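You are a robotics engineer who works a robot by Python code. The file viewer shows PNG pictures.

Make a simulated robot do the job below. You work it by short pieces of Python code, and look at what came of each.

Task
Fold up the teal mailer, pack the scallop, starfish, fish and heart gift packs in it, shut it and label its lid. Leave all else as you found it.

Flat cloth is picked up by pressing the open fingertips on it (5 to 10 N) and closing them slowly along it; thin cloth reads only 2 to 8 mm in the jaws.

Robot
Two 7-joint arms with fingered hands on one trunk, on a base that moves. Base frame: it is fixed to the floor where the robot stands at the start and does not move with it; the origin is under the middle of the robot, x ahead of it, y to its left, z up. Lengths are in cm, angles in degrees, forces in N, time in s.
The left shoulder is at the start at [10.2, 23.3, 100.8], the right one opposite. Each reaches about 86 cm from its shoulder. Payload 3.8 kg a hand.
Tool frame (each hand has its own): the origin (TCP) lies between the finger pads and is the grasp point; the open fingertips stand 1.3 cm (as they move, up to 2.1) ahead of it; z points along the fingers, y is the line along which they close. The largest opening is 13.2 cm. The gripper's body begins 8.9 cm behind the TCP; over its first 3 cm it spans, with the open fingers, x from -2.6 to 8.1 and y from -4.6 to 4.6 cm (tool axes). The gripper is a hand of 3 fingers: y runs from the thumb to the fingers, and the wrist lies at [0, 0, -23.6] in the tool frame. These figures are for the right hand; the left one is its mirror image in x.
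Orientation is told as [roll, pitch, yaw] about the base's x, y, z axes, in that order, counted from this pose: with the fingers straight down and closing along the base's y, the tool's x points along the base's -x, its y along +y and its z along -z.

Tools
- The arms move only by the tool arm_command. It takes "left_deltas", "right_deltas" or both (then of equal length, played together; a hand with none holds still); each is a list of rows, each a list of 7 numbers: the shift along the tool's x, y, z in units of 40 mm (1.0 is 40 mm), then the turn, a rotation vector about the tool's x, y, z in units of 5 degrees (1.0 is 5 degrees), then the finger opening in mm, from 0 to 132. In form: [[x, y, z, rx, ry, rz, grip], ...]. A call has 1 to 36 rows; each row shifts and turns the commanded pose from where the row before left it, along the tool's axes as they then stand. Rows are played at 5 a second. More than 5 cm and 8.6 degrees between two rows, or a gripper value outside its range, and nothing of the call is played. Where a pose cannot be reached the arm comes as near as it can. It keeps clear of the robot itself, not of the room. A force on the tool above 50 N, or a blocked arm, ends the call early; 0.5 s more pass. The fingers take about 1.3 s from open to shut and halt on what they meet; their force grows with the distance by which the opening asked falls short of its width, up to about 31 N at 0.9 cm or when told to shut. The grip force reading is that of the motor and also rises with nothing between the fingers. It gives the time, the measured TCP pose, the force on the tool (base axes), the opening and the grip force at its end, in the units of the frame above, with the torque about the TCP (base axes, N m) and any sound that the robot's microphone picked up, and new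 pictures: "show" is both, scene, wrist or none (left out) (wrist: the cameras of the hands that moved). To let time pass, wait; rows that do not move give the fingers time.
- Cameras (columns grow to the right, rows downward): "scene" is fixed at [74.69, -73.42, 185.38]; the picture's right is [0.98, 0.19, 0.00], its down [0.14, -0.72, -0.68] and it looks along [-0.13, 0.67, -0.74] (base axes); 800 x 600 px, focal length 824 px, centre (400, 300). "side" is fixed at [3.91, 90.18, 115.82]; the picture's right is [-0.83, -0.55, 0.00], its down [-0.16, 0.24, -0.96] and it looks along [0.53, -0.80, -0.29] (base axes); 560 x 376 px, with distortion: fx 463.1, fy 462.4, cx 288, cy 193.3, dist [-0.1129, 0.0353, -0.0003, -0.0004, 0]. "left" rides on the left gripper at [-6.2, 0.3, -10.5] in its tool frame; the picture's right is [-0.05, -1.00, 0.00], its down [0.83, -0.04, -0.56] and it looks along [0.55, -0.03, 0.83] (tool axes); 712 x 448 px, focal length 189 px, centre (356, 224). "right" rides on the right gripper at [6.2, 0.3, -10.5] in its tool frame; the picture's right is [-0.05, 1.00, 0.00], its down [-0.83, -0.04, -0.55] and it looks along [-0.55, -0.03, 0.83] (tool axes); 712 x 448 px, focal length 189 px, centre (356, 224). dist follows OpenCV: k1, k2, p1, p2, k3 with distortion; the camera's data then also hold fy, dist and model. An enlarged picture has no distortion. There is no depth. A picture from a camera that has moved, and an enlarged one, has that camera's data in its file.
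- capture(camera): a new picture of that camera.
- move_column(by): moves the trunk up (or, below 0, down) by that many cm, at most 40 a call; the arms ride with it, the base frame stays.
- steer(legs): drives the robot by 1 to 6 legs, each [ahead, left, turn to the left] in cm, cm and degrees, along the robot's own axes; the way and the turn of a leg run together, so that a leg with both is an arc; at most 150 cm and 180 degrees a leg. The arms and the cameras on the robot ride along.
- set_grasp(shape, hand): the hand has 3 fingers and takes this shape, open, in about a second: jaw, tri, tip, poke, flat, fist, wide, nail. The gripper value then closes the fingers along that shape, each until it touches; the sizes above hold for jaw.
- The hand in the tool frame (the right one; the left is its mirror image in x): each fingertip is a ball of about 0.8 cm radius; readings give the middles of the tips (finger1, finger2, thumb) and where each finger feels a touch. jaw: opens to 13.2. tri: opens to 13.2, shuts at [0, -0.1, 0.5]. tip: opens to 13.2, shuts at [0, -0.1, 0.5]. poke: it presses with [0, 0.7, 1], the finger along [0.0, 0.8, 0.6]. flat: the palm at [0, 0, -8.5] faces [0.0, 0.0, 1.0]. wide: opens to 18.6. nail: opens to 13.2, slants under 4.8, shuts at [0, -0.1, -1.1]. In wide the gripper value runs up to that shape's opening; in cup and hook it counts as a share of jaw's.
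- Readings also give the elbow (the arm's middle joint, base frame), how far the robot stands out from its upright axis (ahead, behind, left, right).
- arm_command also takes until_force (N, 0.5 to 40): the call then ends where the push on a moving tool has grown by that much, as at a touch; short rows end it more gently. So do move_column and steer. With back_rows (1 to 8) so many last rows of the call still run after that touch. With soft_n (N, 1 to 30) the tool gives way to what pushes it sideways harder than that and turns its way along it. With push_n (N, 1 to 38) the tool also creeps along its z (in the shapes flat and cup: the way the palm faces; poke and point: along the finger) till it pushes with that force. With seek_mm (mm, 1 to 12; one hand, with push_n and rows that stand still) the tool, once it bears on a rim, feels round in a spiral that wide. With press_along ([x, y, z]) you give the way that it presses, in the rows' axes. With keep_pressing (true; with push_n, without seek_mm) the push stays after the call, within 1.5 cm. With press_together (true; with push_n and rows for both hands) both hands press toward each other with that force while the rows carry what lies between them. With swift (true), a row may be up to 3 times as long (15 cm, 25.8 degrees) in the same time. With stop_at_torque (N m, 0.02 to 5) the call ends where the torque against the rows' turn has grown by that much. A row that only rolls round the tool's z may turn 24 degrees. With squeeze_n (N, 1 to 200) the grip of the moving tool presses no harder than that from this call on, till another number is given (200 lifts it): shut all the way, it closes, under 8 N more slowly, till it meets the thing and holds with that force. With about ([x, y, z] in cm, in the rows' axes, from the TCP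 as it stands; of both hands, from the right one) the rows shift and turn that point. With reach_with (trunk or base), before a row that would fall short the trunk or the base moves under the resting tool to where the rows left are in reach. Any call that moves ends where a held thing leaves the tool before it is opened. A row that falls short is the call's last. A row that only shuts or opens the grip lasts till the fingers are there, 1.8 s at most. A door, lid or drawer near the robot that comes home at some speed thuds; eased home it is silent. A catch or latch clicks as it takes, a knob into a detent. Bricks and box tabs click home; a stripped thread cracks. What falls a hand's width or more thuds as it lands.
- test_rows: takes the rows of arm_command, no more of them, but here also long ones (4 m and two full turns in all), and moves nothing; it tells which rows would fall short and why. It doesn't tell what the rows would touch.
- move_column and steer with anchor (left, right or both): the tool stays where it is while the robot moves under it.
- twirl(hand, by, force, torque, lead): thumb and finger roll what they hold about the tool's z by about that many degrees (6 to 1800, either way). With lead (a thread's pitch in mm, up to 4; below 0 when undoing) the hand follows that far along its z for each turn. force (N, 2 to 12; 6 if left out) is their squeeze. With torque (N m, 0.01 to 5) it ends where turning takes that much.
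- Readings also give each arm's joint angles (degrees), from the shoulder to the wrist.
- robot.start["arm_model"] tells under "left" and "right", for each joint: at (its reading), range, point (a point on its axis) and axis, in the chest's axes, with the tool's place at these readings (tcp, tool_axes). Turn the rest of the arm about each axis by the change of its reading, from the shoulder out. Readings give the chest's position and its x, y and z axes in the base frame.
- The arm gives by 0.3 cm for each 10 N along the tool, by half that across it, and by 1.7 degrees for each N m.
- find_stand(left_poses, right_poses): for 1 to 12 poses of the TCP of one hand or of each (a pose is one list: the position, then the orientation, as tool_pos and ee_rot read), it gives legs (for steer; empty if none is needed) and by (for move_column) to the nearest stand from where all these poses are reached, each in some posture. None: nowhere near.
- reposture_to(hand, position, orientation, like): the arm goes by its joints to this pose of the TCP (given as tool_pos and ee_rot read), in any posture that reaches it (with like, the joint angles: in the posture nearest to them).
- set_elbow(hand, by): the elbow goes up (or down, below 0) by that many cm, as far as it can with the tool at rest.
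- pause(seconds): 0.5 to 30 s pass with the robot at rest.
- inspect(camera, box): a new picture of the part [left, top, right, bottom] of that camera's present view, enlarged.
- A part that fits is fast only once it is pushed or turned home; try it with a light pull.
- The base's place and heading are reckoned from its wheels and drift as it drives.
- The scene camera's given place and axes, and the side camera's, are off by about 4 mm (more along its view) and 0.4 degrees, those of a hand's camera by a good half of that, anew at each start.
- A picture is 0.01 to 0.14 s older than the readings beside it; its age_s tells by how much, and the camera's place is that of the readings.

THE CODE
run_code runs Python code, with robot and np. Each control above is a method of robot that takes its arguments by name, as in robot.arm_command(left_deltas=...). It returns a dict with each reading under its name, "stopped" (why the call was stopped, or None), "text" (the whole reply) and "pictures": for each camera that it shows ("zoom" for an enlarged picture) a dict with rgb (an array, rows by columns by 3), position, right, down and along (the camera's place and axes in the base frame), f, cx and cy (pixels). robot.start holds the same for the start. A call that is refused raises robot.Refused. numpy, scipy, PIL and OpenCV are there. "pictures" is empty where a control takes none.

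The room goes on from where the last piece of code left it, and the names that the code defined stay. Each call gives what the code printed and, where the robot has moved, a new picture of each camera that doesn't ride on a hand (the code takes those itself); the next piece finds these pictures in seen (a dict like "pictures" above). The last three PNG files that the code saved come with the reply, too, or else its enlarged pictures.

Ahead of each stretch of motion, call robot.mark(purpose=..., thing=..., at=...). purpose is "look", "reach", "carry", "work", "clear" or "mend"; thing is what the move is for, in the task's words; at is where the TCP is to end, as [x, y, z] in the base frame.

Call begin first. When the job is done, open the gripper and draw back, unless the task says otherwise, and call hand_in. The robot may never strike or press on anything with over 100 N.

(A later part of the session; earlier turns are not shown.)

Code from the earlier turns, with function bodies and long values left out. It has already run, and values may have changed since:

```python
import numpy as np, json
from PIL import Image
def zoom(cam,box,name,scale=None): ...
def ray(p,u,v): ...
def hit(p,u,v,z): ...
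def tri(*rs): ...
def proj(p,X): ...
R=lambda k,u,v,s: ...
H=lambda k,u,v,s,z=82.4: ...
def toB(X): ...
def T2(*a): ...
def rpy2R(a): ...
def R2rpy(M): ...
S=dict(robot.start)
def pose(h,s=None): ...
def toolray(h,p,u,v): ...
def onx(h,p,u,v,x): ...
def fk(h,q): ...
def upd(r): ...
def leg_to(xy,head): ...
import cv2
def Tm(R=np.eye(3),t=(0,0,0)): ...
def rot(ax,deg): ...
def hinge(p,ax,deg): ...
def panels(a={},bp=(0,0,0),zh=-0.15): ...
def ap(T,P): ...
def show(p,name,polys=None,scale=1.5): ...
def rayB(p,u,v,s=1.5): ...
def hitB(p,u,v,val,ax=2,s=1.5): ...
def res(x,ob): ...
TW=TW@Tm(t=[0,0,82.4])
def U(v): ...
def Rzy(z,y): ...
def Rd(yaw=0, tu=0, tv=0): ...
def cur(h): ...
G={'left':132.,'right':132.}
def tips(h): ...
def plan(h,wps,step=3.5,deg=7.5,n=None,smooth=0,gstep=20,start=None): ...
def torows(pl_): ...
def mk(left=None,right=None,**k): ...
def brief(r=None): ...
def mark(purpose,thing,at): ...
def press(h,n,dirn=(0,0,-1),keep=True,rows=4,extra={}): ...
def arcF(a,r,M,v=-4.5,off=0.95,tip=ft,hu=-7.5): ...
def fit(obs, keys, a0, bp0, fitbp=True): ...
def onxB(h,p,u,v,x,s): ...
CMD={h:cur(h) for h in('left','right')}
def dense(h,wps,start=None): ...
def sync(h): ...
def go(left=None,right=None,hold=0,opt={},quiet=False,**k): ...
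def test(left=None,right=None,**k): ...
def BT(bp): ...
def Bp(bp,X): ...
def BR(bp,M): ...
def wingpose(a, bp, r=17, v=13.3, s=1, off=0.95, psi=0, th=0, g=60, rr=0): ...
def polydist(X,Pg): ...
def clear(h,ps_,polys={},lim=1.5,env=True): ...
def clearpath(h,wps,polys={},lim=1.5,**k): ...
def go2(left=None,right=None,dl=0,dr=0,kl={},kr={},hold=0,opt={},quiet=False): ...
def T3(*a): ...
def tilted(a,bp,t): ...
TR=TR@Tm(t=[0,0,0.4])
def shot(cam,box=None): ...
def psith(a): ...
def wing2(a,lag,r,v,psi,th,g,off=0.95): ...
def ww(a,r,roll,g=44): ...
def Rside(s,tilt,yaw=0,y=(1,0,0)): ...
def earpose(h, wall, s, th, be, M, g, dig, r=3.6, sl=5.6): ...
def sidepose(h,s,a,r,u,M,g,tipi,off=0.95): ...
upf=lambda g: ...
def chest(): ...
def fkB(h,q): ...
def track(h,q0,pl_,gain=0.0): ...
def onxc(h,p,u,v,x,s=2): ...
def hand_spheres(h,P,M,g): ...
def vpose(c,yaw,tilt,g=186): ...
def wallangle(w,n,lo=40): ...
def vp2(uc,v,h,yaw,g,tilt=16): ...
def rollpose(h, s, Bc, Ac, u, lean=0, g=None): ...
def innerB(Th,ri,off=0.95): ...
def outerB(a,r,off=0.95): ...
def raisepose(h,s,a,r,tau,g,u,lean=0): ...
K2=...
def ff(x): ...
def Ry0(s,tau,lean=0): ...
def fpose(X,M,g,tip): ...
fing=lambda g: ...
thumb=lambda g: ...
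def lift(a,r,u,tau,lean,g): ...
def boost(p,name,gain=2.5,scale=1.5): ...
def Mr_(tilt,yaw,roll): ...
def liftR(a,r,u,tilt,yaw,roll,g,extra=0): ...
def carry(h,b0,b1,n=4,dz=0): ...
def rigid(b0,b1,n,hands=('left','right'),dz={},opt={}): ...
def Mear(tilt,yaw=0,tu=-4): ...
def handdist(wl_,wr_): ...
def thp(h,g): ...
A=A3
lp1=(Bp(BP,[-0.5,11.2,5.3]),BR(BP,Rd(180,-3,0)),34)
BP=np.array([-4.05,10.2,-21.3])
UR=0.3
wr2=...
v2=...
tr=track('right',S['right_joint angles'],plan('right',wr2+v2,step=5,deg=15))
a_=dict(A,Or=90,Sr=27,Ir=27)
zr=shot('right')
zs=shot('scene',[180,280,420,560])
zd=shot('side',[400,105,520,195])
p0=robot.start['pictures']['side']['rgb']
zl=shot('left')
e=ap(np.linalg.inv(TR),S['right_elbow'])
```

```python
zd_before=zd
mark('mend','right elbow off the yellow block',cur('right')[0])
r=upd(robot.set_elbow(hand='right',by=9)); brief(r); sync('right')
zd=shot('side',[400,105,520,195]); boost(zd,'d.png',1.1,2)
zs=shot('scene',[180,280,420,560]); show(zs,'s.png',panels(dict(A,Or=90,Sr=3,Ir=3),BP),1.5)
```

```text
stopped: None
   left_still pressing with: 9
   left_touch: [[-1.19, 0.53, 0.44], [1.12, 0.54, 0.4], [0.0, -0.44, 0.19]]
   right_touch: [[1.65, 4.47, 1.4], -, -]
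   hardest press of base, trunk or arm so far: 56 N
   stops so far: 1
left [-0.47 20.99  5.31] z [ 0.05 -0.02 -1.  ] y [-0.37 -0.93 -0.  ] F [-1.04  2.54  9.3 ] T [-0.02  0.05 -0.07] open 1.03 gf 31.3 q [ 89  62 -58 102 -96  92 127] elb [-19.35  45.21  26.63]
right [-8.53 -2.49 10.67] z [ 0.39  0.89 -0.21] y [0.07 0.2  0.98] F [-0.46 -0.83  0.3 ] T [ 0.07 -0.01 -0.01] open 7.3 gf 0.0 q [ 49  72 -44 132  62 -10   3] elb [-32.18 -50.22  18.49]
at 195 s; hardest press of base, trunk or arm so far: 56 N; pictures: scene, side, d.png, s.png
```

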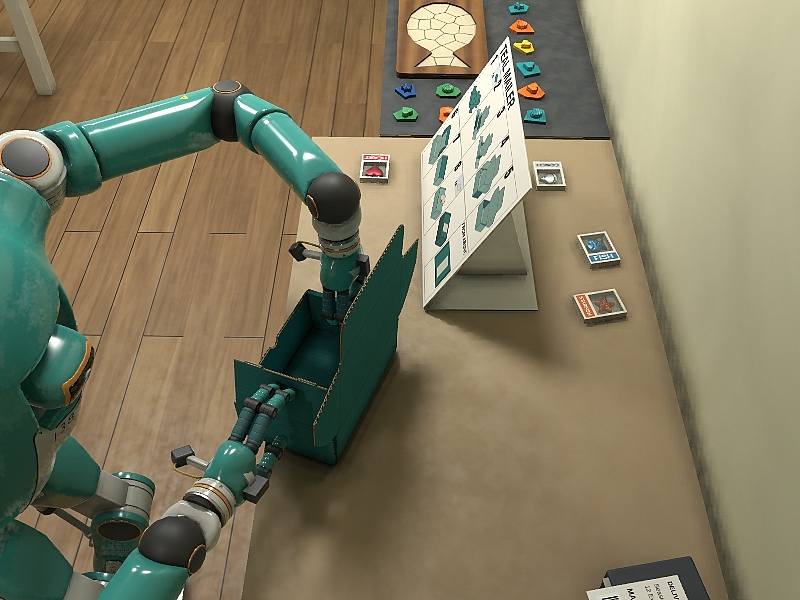

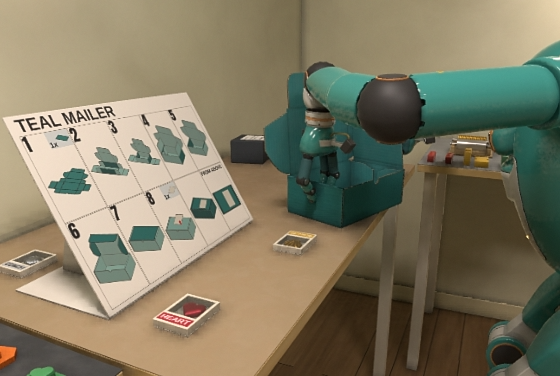

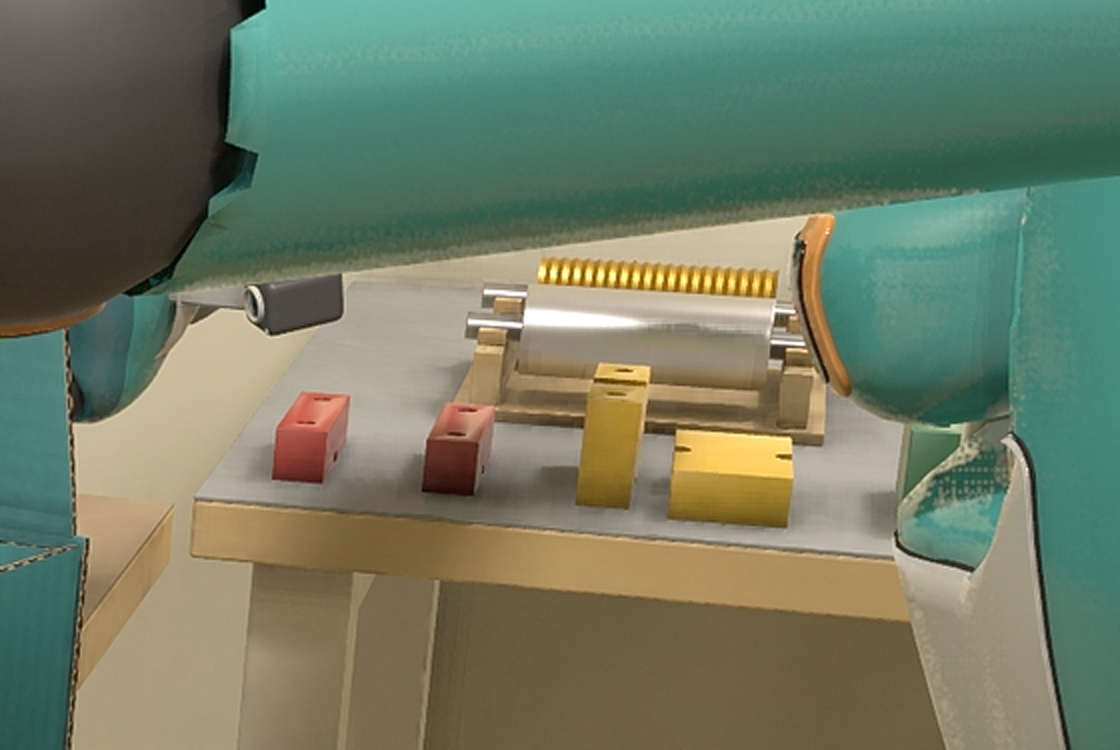

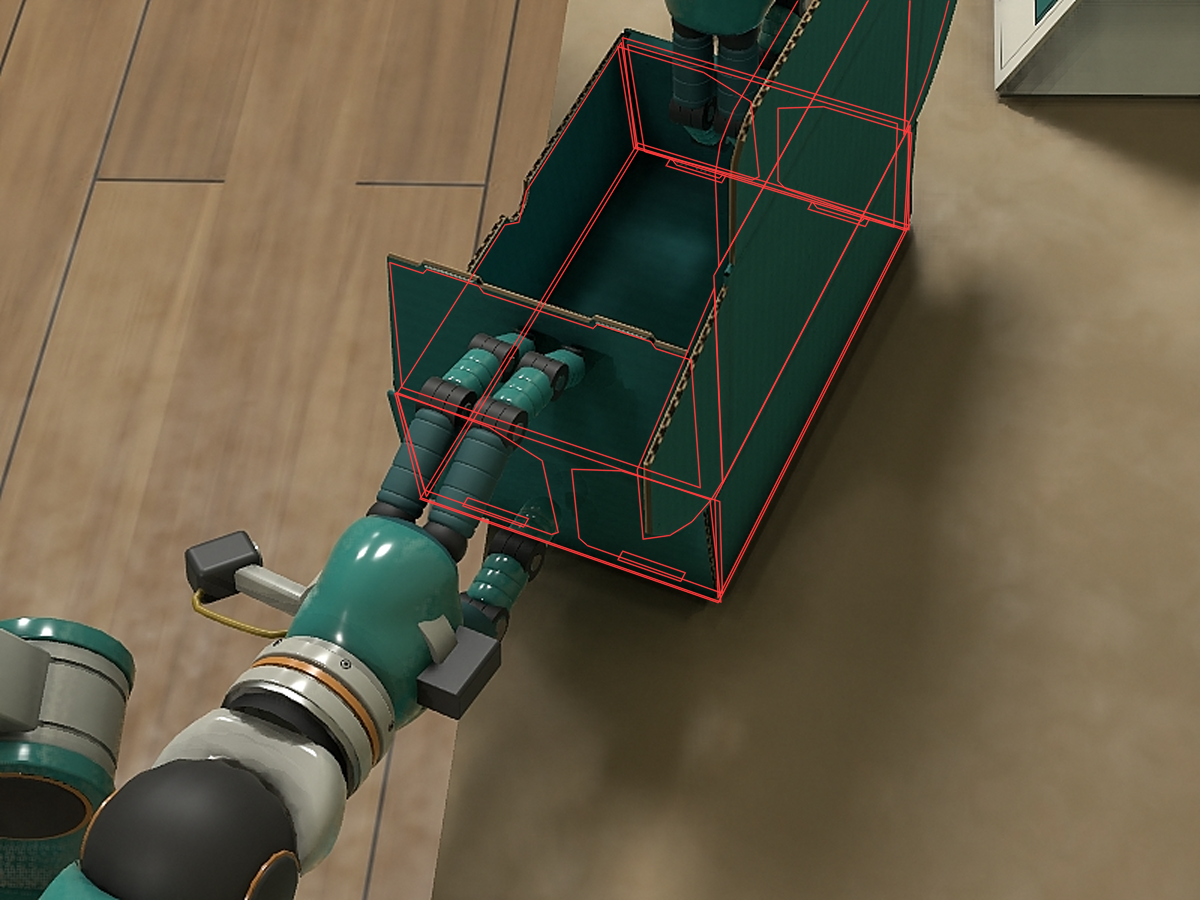

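```python
G['right']=73
tr=track('right',S['right_joint angles'],plan('right',v2,step=5,deg=10)); print(np.array([e for q,e in tr]).round(0).T)
mark('work','right side wall of the teal mailer',v2[3][0])
r=go(right=v2[:4],step=1.2,deg=5,gstep=10,hold=1)
a_=dict(A,Or=90,Sr=36,Ir=36)
zr=shot('right'); show(zr,'r.png',panels(a_,BP),1.8)
zs=shot('scene',[180,280,420,560]); show(zs,'s.png',panels(a_,BP),1.5)
```

```text
[[-29. -26. -23. -20. -18. -16. -14. -13. -13. -14.]
 [-48. -46. -44. -41. -38. -35. -32. -29. -28. -30.]
 [ 17.  19.  20.  22.  23.  24.  25.  26.  26.  25.]]
right 10 rows; off by [-0.   -0.01  0.02] 0.4 deg
stopped: None
   left_still pressing with: 9
   left_touch: [[-1.17, 0.51, 0.37], [1.09, 0.51, 0.41], [0.02, -0.39, 0.25]]
   right_touch: [[1.66, 4.63, 1.42], -, -]
   right joints allow a turn about the tool's z of: [180.0, -190.0]
   hardest press of base, trunk or arm so far: 56 N
   stops so far: 1
left [-0.46 20.99  5.3 ] z [ 0.05 -0.02 -1.  ] y [-0.37 -0.93 -0.  ] F [-0.37  2.31  9.6 ] T [-0.04 -0.02 -0.05] open 1.02 gf 31.1 q [ 90  62 -58 102 -96  93 127] elb [-19.48  45.17  26.6 ]
right [-7.22  1.29  9.26] z [ 0.24  0.54 -0.8 ] y [0.29 0.75 0.59] F [-0.45 -0.22  0.5 ] T [ 0.08 -0.01  0.02] open 7.42 gf 0.1 q [ 84  58 -53 125  73 -66  17] elb [-19.   -40.33  23.43]
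at 197 s; hardest press of base, trunk or arm so far: 56 N; pictures: scene, side, r.png, s.png
```

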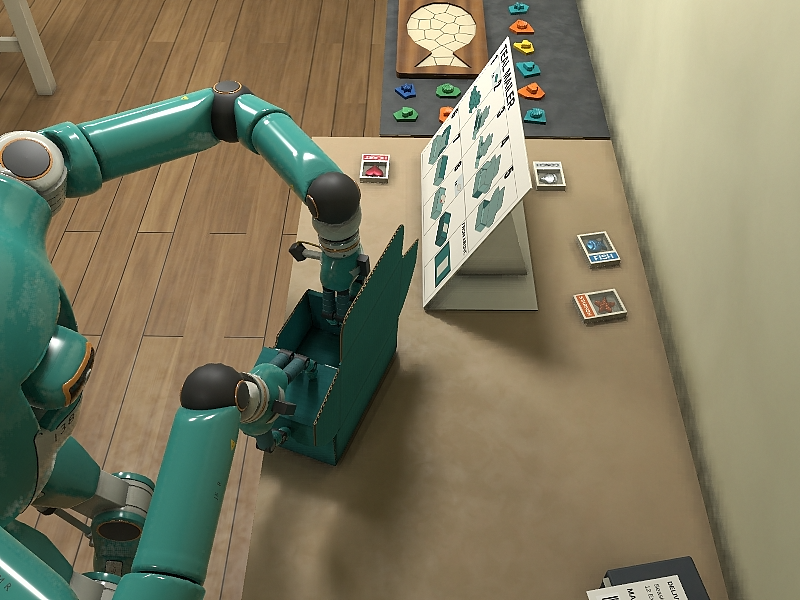

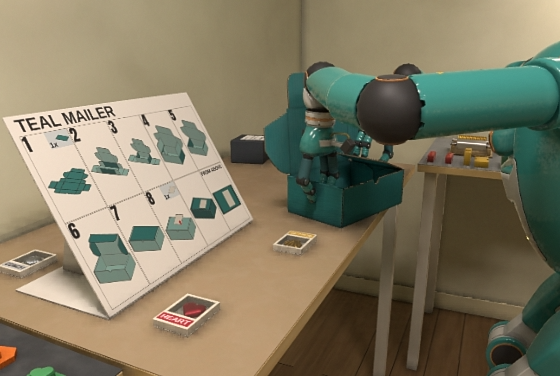

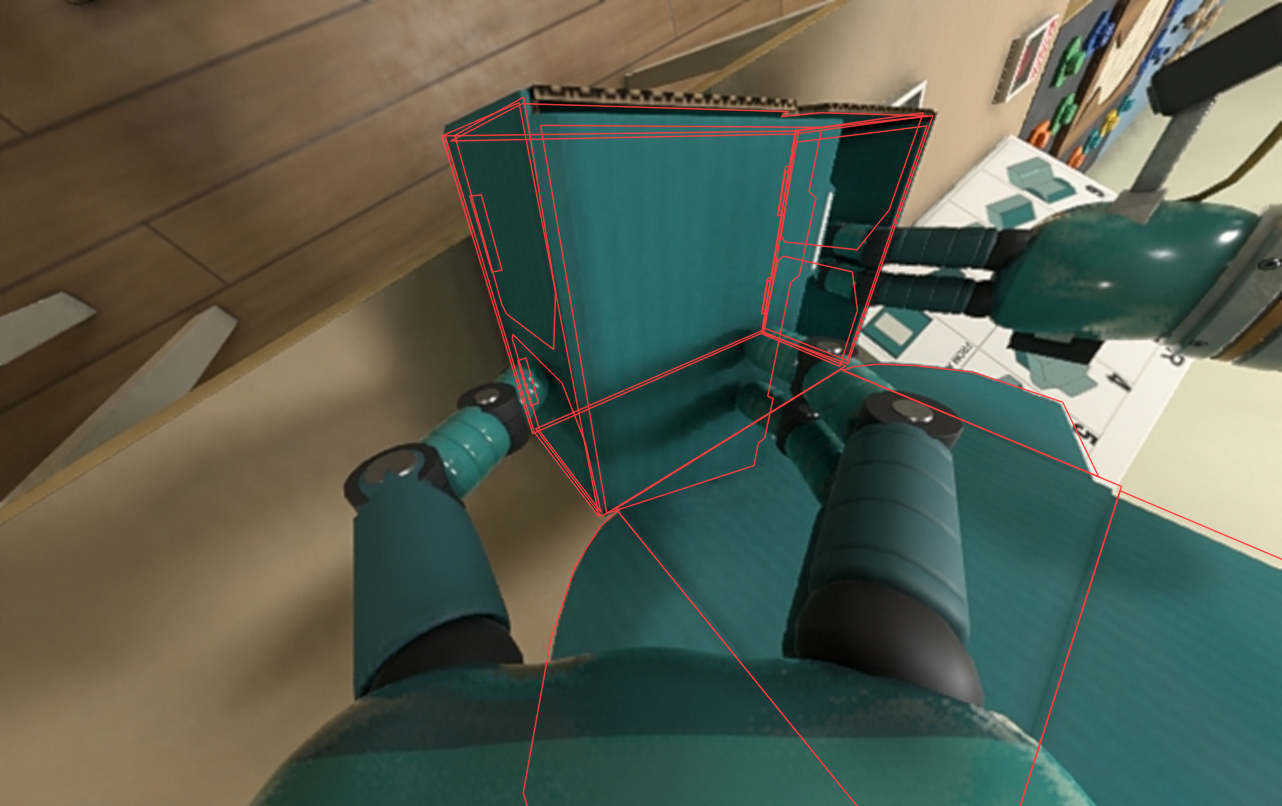

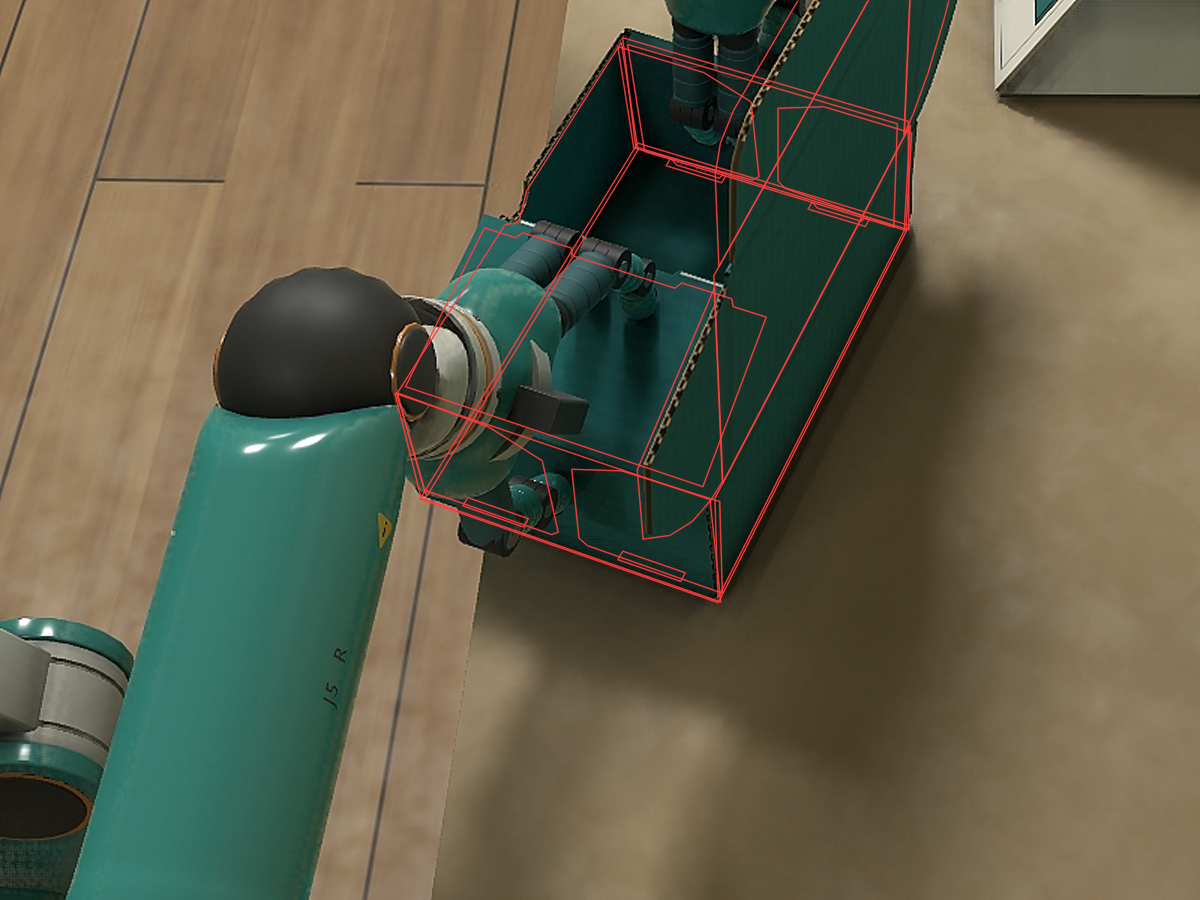

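```python
vq=(v2[11][0]-[0,0,0.1],v2[11][1],0)
mark('work','right side wall of the teal mailer',vq[0])
r=go(right=v2[4:10],step=1.0,deg=5,gstep=6,opt=dict(until_force=12),quiet=True); print(r['stopped'])
if not r['stopped']: r=go(right=[v2[10],v2[11],vq],step=0.5,deg=3,gstep=5,hold=2)
else: brief(r)
a_=dict(A,Or=90,Sr=90,Ir=90)
zl=shot('left',[10,60,190,260]); boost(zl,'l.png',1.6,1.8)
zr=shot('right'); show(zr,'r.png',panels(a_,BP),1.8)
zd=shot('side',[290,130,420,225]); boost(zd,'d.png',1.2,2)
```

```text
None
right 7 rows; off by [0.13 0.32 0.37] 0.3 deg
stopped: None
   left_mean force: [-0.29, -0.82, 9.12]
   left_still pressing with: 9
   left_touch: [[-1.16, 0.51, 0.4], [1.01, 0.62, 0.3], [0.04, -0.41, 0.2]]
   right_mean force: [0.86, 7.05, 4.94]
   right_touch: [[1.17, 1.43, 0.59], [-1.01, 1.41, 0.57], [0.04, -0.88, 0.18]]
   right joints allow a turn about the tool's z of: [160.0, -190.0]
   hardest press of base, trunk or arm so far: 56 N
   stops so far: 1
left [-0.46 20.93  5.34] z [ 0.05 -0.03 -1.  ] y [-0.37 -0.93  0.01] F [-1.34 -1.68  8.9 ] T [-0.06  0.04 -0.05] open 1.03 gf 30.9 q [ 89  62 -58 102 -96  92 127] elb [-19.69  44.83  26.7 ]
right [-7.79 -0.18  4.07] z [ 0.04  0.01 -1.  ] y [0.36 0.93 0.02] F [1.29 6.78 4.1 ] T [ 0.13 -0.06  0.  ] open 2.38 gf 22.4 q [ 99  41 -68 106  82 -93  17] elb [-13.45 -29.67  26.15]
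at 202 s; hardest press of base, trunk or arm so far: 56 N; pictures: scene, side, l.png, r.png, d.png
```

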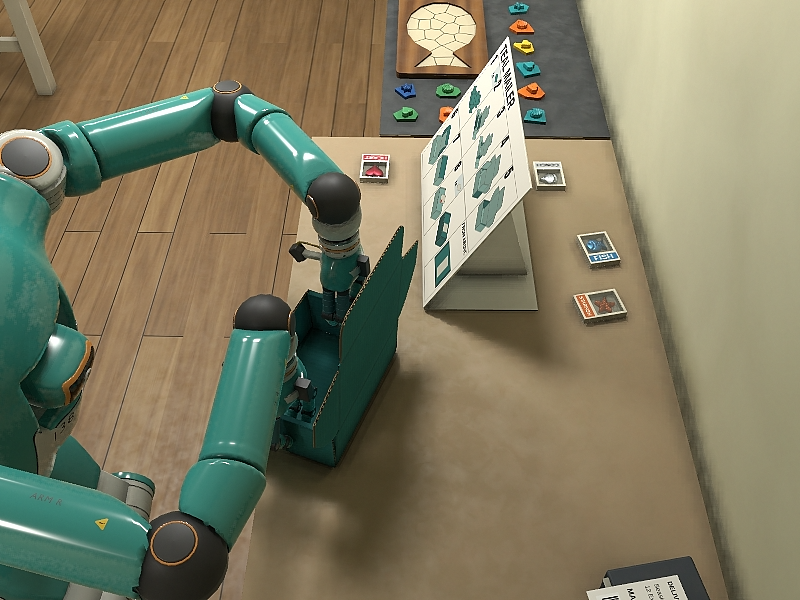

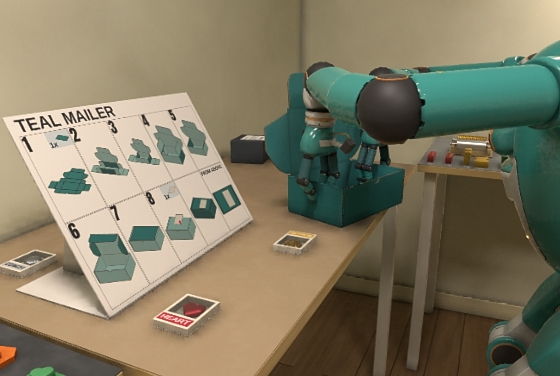

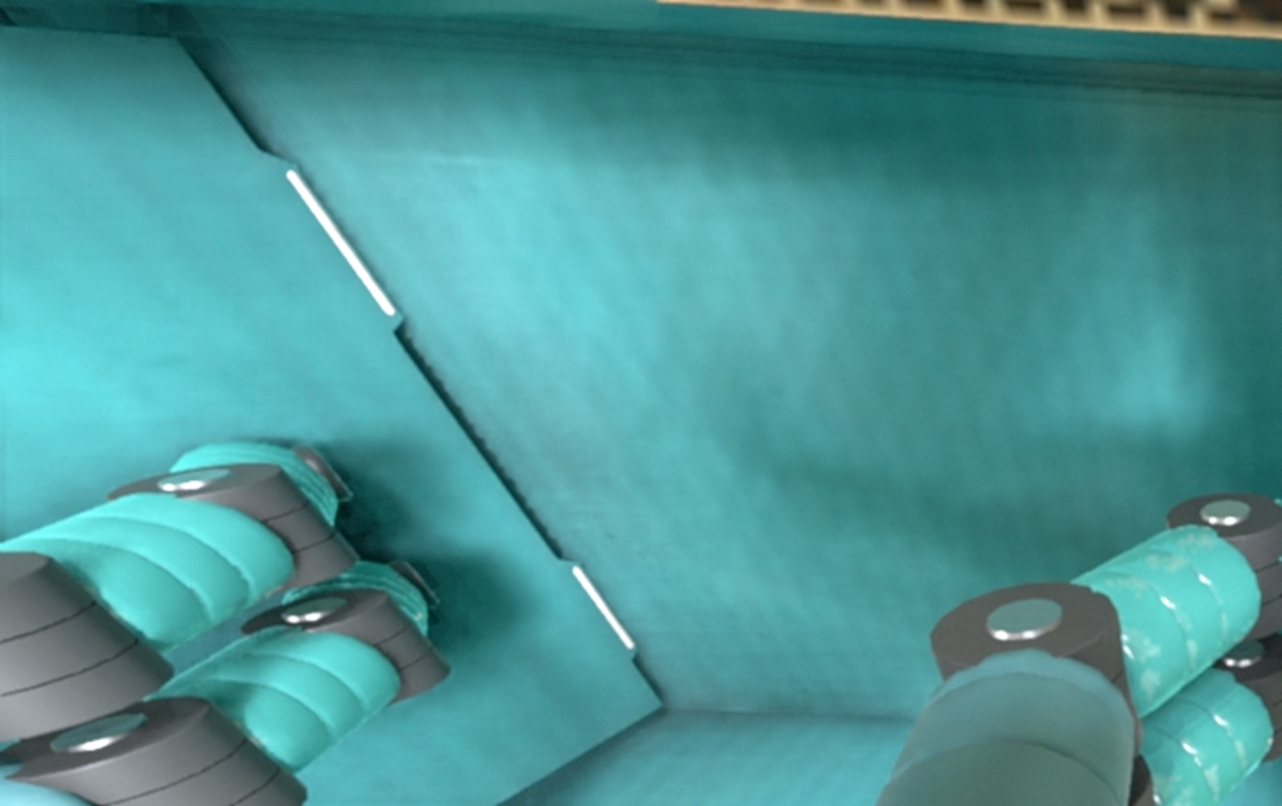

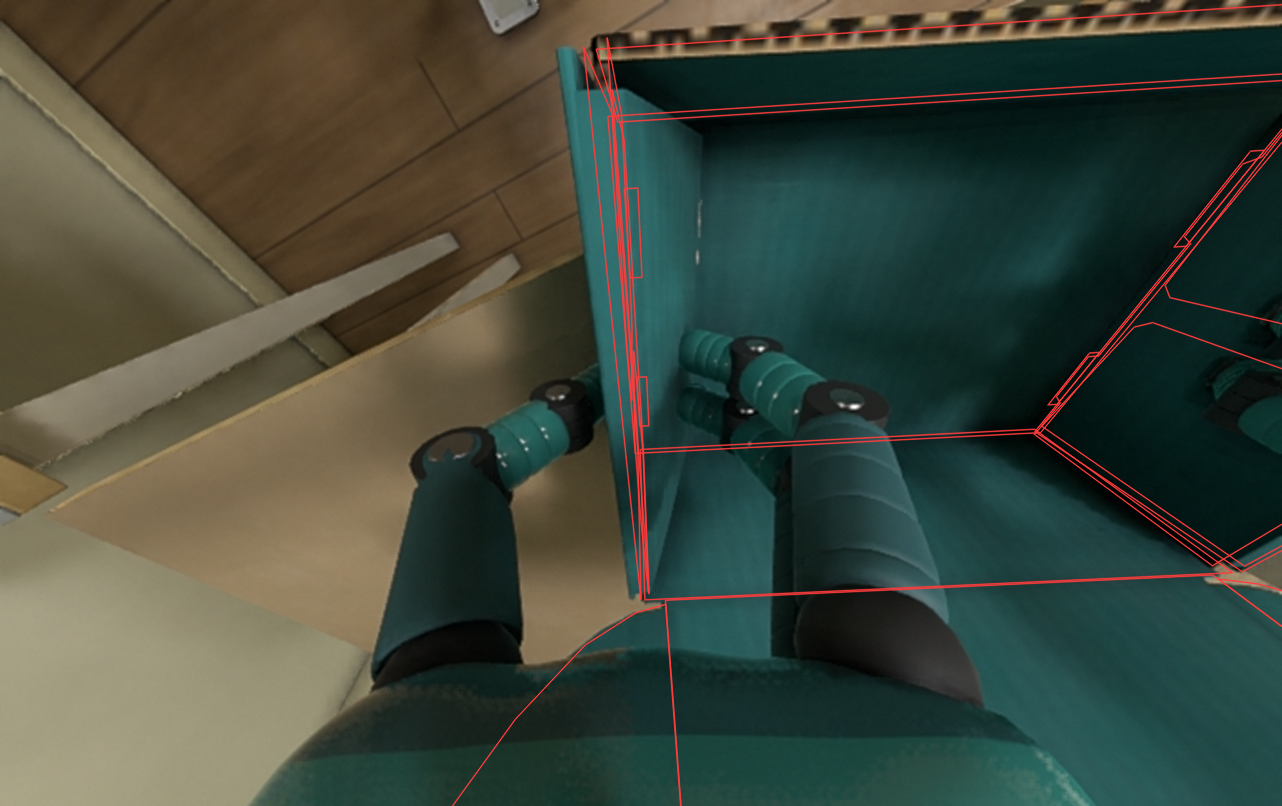

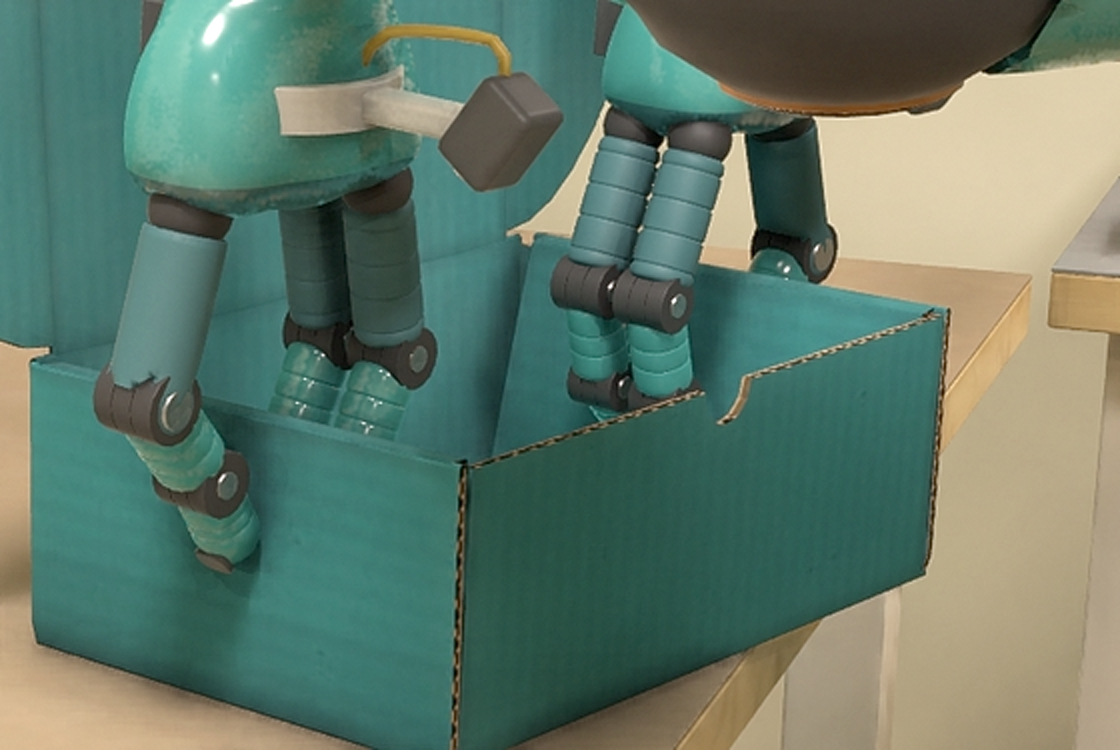

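```python
P,M=CMD['right']; eu=BR(BP,np.eye(3))[:,0]; ev=BR(BP,np.eye(3))[:,1]
M2=rot(eu,9)@M; print(M2[:,2]@ev, M2[:,1])
mark('work','right inner wall of the teal mailer',P+[0,0,0.3])
r=go(right=[(P+[0,0,0.35],M2,0)],deg=2.5,hold=3)
zl=shot('left',[10,60,190,260]); boost(zl,'l.png',1.6,1.8)
zr=shot('right',[260,0,460,340]); boost(zr,'r.png',1.5,1.8)
```

```text
0.17472455961603867 [0.36 0.92 0.17]
right 7 rows; off by [-0.06  0.04  0.09] 0.6 deg
stopped: None
   left_mean force: [-0.61, 0.58, 8.55]
   left_still pressing with: 9
   left_touch: [[-1.2, 0.58, 0.42], [1.08, 0.55, 0.38], [0.0, -0.42, 0.3]]
   right_mean force: [0.49, -1.71, 0.05]
   right_touch: [[1.06, 0.51, 0.25], [-1.23, 0.44, 0.22], [0.0, -0.4, 0.13]]
   right joints allow a turn about the tool's z of: [160.0, -190.0]
   hardest press of base, trunk or arm so far: 56 N
   stops so far: 1
left [-0.44 20.95  5.33] z [ 0.05 -0.02 -1.  ] y [-0.37 -0.93  0.01] F [-0.44  0.39  7.6 ] T [-0.07  0.06 -0.07] open 1.05 gf 31.0 q [ 89  62 -58 102 -96  92 127] elb [-19.8   45.2   26.48]
right [-7.98 -0.46  4.14] z [ 0.09  0.14 -0.99] y [0.36 0.92 0.16] F [-0.02 -2.24  0.1 ] T [-0.09  0.03  0.04] open 1.59 gf 31.1 q [ 95  46 -65 113  79 -86  18] elb [-15.1  -33.35  25.1 ]
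at 204 s; hardest press of base, trunk or arm so far: 56 N; pictures: scene, side, l.png, r.png
```

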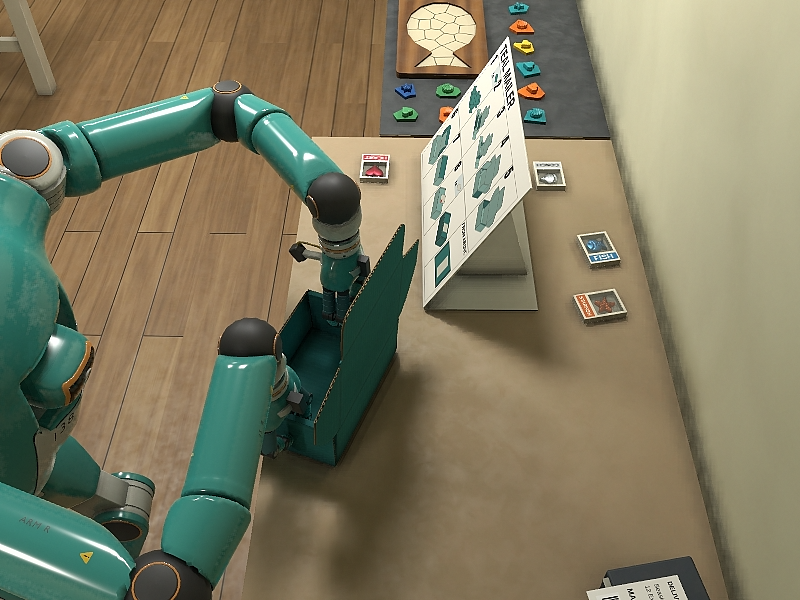

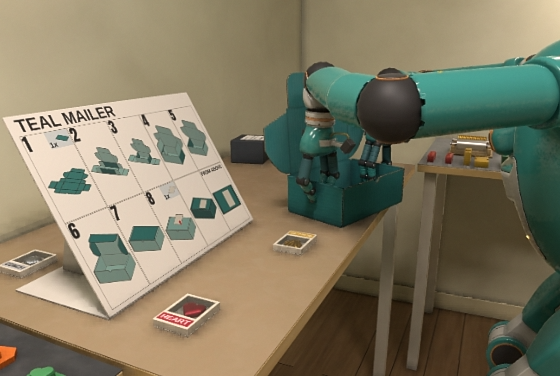

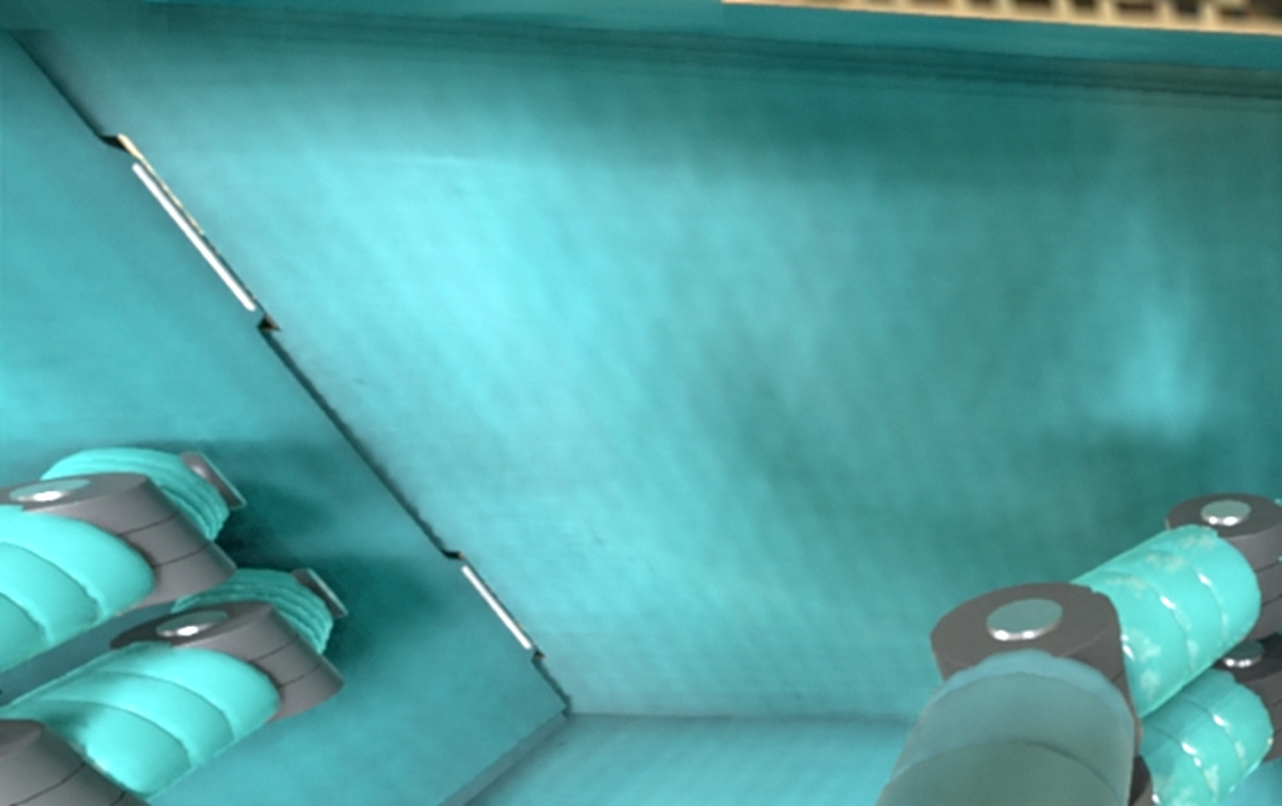

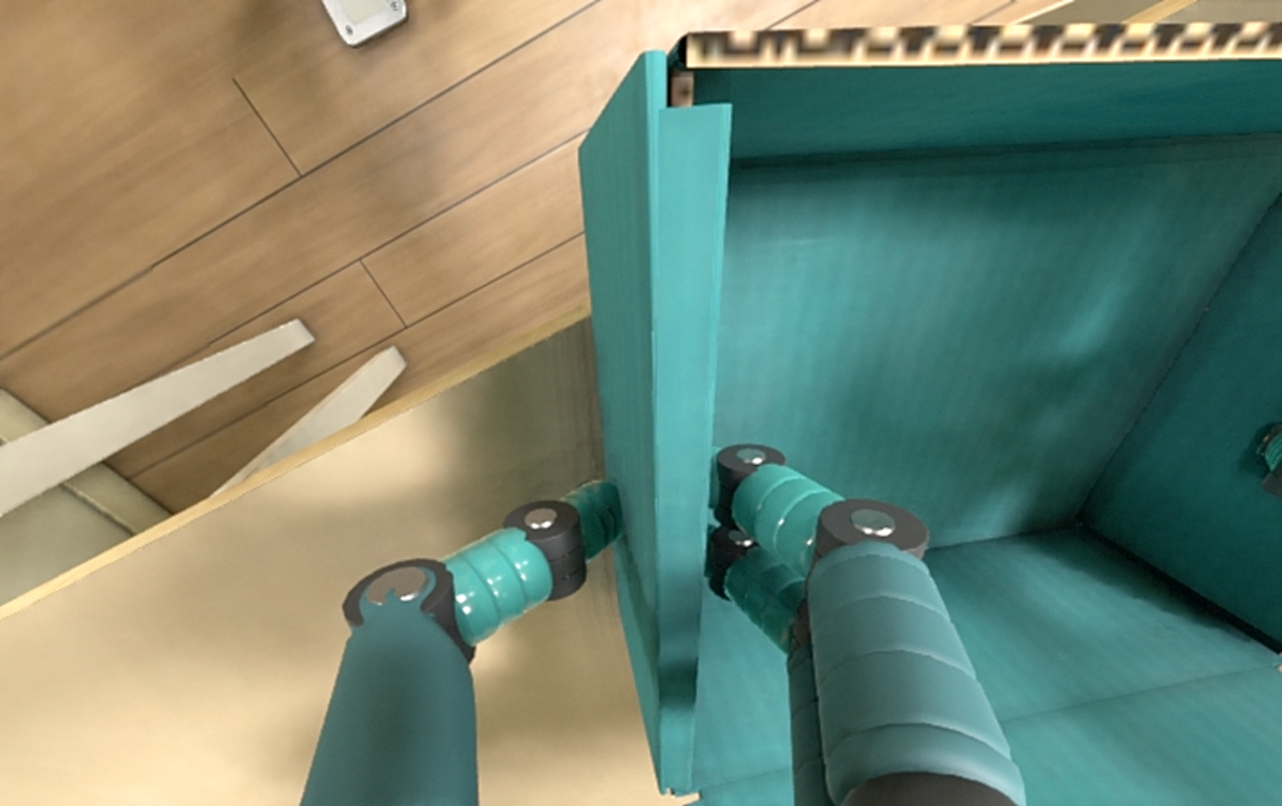

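```python
P,M=CMD['right']; M3=rot(eu,-12)@M
mark('work','right inner wall of the teal mailer',P-[0,0,0.5])
r=go(right=[(P+0.05*ev-[0,0,0.25],M3,0)],deg=2.5,hold=2,opt=dict(push_n=12,press_along=[float(x) for x in M.T@[0,0,-1.]]))
zl=shot('left',[10,60,190,260]); boost(zl,'l.png',1.6,1.8)
zr=shot('right',[260,0,460,340]); boost(zr,'r.png',1.5,1.8)
```

```text
right 7 rows; off by [ 0.09 -0.06 -0.03] 0.2 deg
stopped: None
   left_mean force: [0.97, 0.55, 8.82]
   left_still pressing with: 9
   left_touch: [[-1.19, 0.59, 0.39], [1.16, 0.6, 0.35], [-0.06, -0.41, 0.16]]
   right_mean force: [-1.16, -3.99, 14.17]
   right_touch: [[1.19, 0.45, 0.19], [-1.17, 0.34, 0.23], [0.0, -0.55, 0.04]]
   right joints allow a turn about the tool's z of: [160.0, -190.0]
   hardest press of base, trunk or arm so far: 56 N
   stops so far: 1
left [-0.45 20.91  5.33] z [ 0.05 -0.02 -1.  ] y [-0.37 -0.93  0.  ] F [1.31 0.46 9.2 ] T [-0.06  0.04 -0.09] open 1.05 gf 30.8 q [ 89  62 -58 102 -96  92 127] elb [-19.9   45.06  26.38]
right [-7.8  -0.51  3.77] z [ 0.02 -0.04 -1.  ] y [ 0.36  0.93 -0.03] F [-1.36 -3.92 13.3 ] T [ 0.02 -0.    0.03] open 1.65 gf 30.8 q [100  39 -69 104  83 -95  17] elb [-13.67 -29.    26.21]
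at 205 s; hardest press of base, trunk or arm so far: 56 N; pictures: scene, side, l.png, r.png
```

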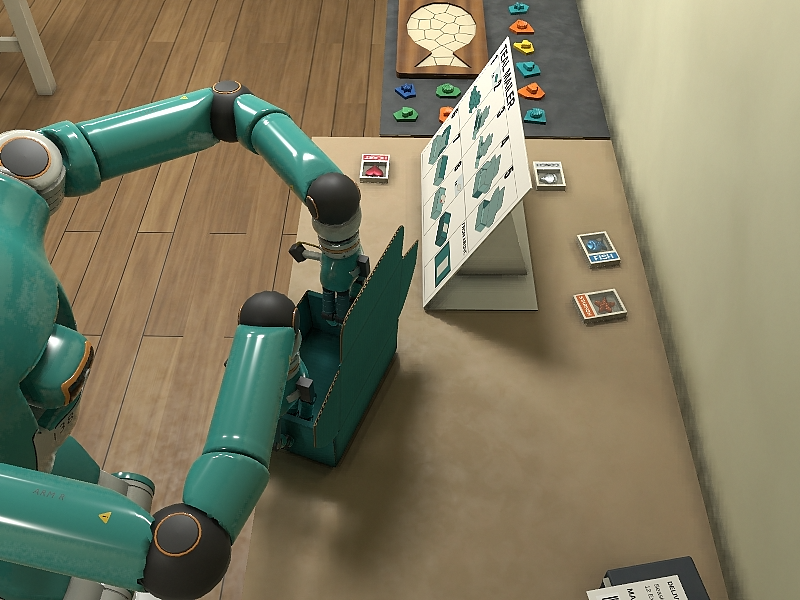

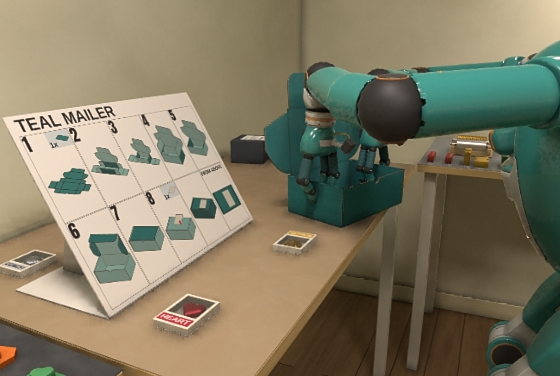

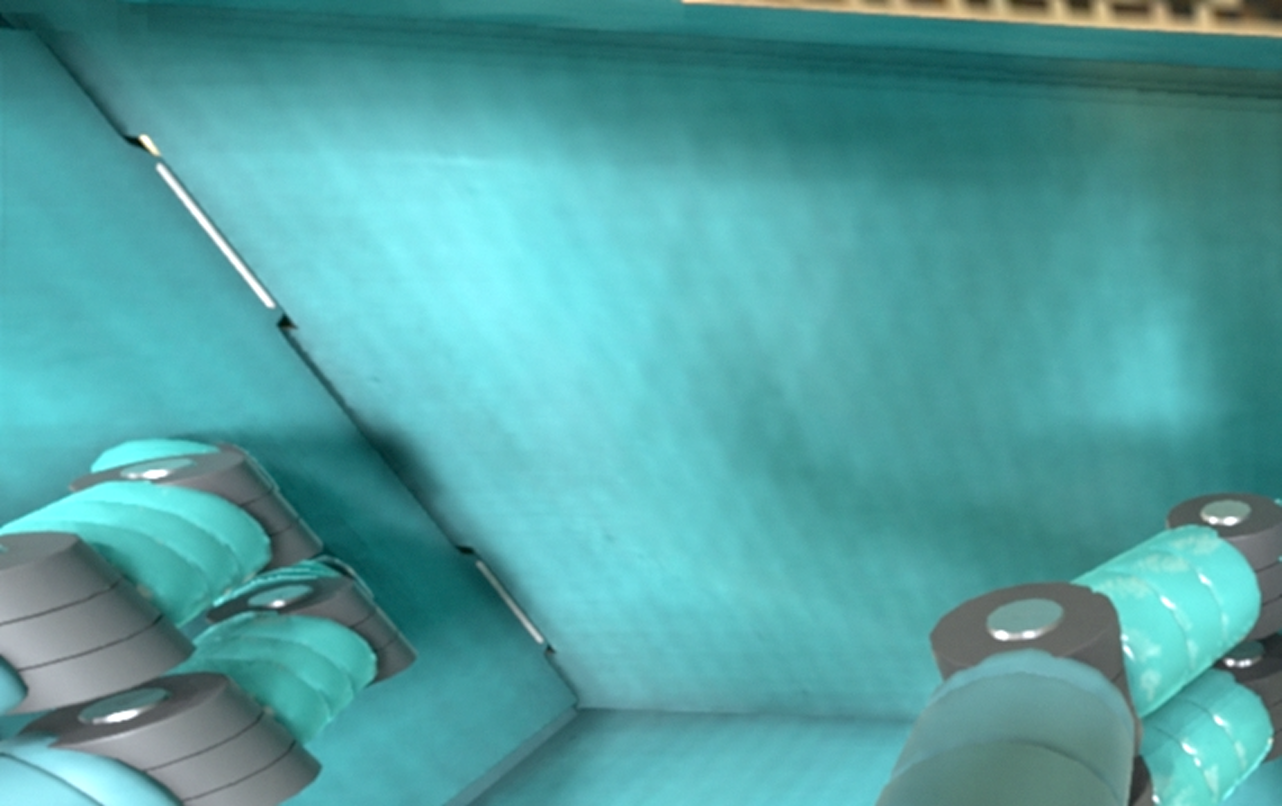

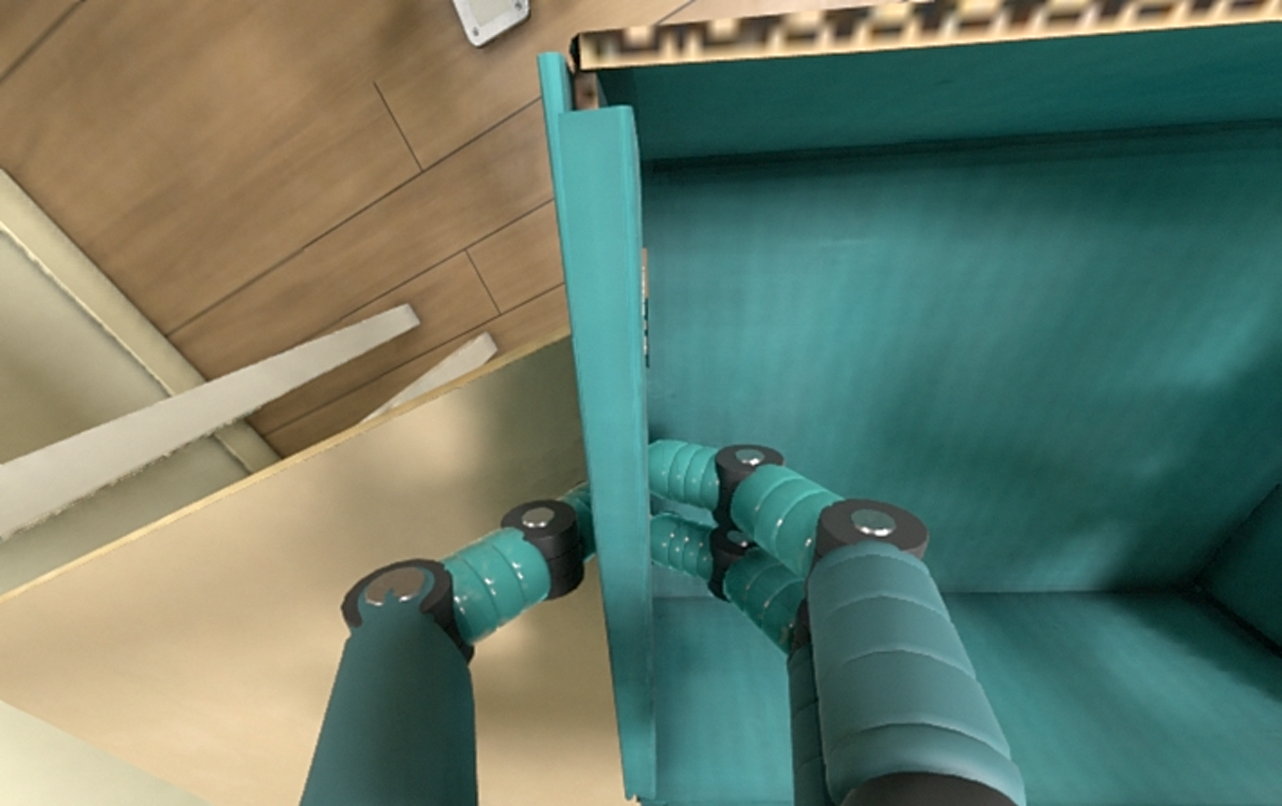

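```python
P,M=cur('right'); M=BR(BP,Rd(0,-1.5,0)); c=np.array([-7.83,-0.58,0]); G['right']=9
CMD['right']=(CMD['right'][0],CMD['right'][1])
mark('reach','top of the right wall of the teal mailer',c+[0,0,9.9])
go(right=[(c+[0,0,3.9],M,22)],gstep=4,quiet=True)
r=go(right=[(c+[0,0,9],M,22),(c-0.2*ev+[0,0,10.5],M,14),(c-0.45*ev+[0,0,10.3],M,0)],step=2.5,gstep=10,hold=1)
print(ap(np.linalg.inv(BT(BP)),tips('right')), ap(np.linalg.inv(BT(BP)),c))
zl=shot('left',[10,60,190,260]); boost(zl,'l.png',1.6,1.8)
zr=shot('right',[256,124,456,324]); boost(zr,'r.png',1.2,1.5)
```

```text
right 6 rows; off by [-0.18 -0.03 -0.36] 0.2 deg
stopped: None
   left_still pressing with: 9
   left_touch: [[-1.16, 0.61, 0.4], [1.07, 0.57, 0.34], [-0.02, -0.39, 0.26]]
   right joints allow a turn about the tool's z of: [150.0, -180.0]
   hardest press of base, trunk or arm so far: 56 N
   stops so far: 1
left [-0.44 20.92  5.33] z [ 0.05 -0.02 -1.  ] y [-0.37 -0.93  0.  ] F [-2.14  0.    8.8 ] T [-0.09  0.07 -0.1 ] open 1.06 gf 30.3 q [ 89  62 -58 102 -96  92 127] elb [-19.21  45.13  26.64]
right [-8.18 -1.03  9.94] z [ 0.02 -0.01 -1.  ] y [ 0.36  0.93 -0.  ] F [ 0.11 -1.04  0.4 ] T [ 0.01 -0.01 -0.02] open 0.02 gf 29.5 q [104  42 -63 106  89 -99  17] elb [-13.53 -29.75  29.19]
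[[ -0.95 -11.34   9.37]
 [  1.39 -11.5    9.42]
 [  0.29 -12.48   9.65]] [  0.39 -11.42   0.  ]
at 209 s; hardest press of base, trunk or arm so far: 56 N; pictures: scene, side, l.png, r.png
```

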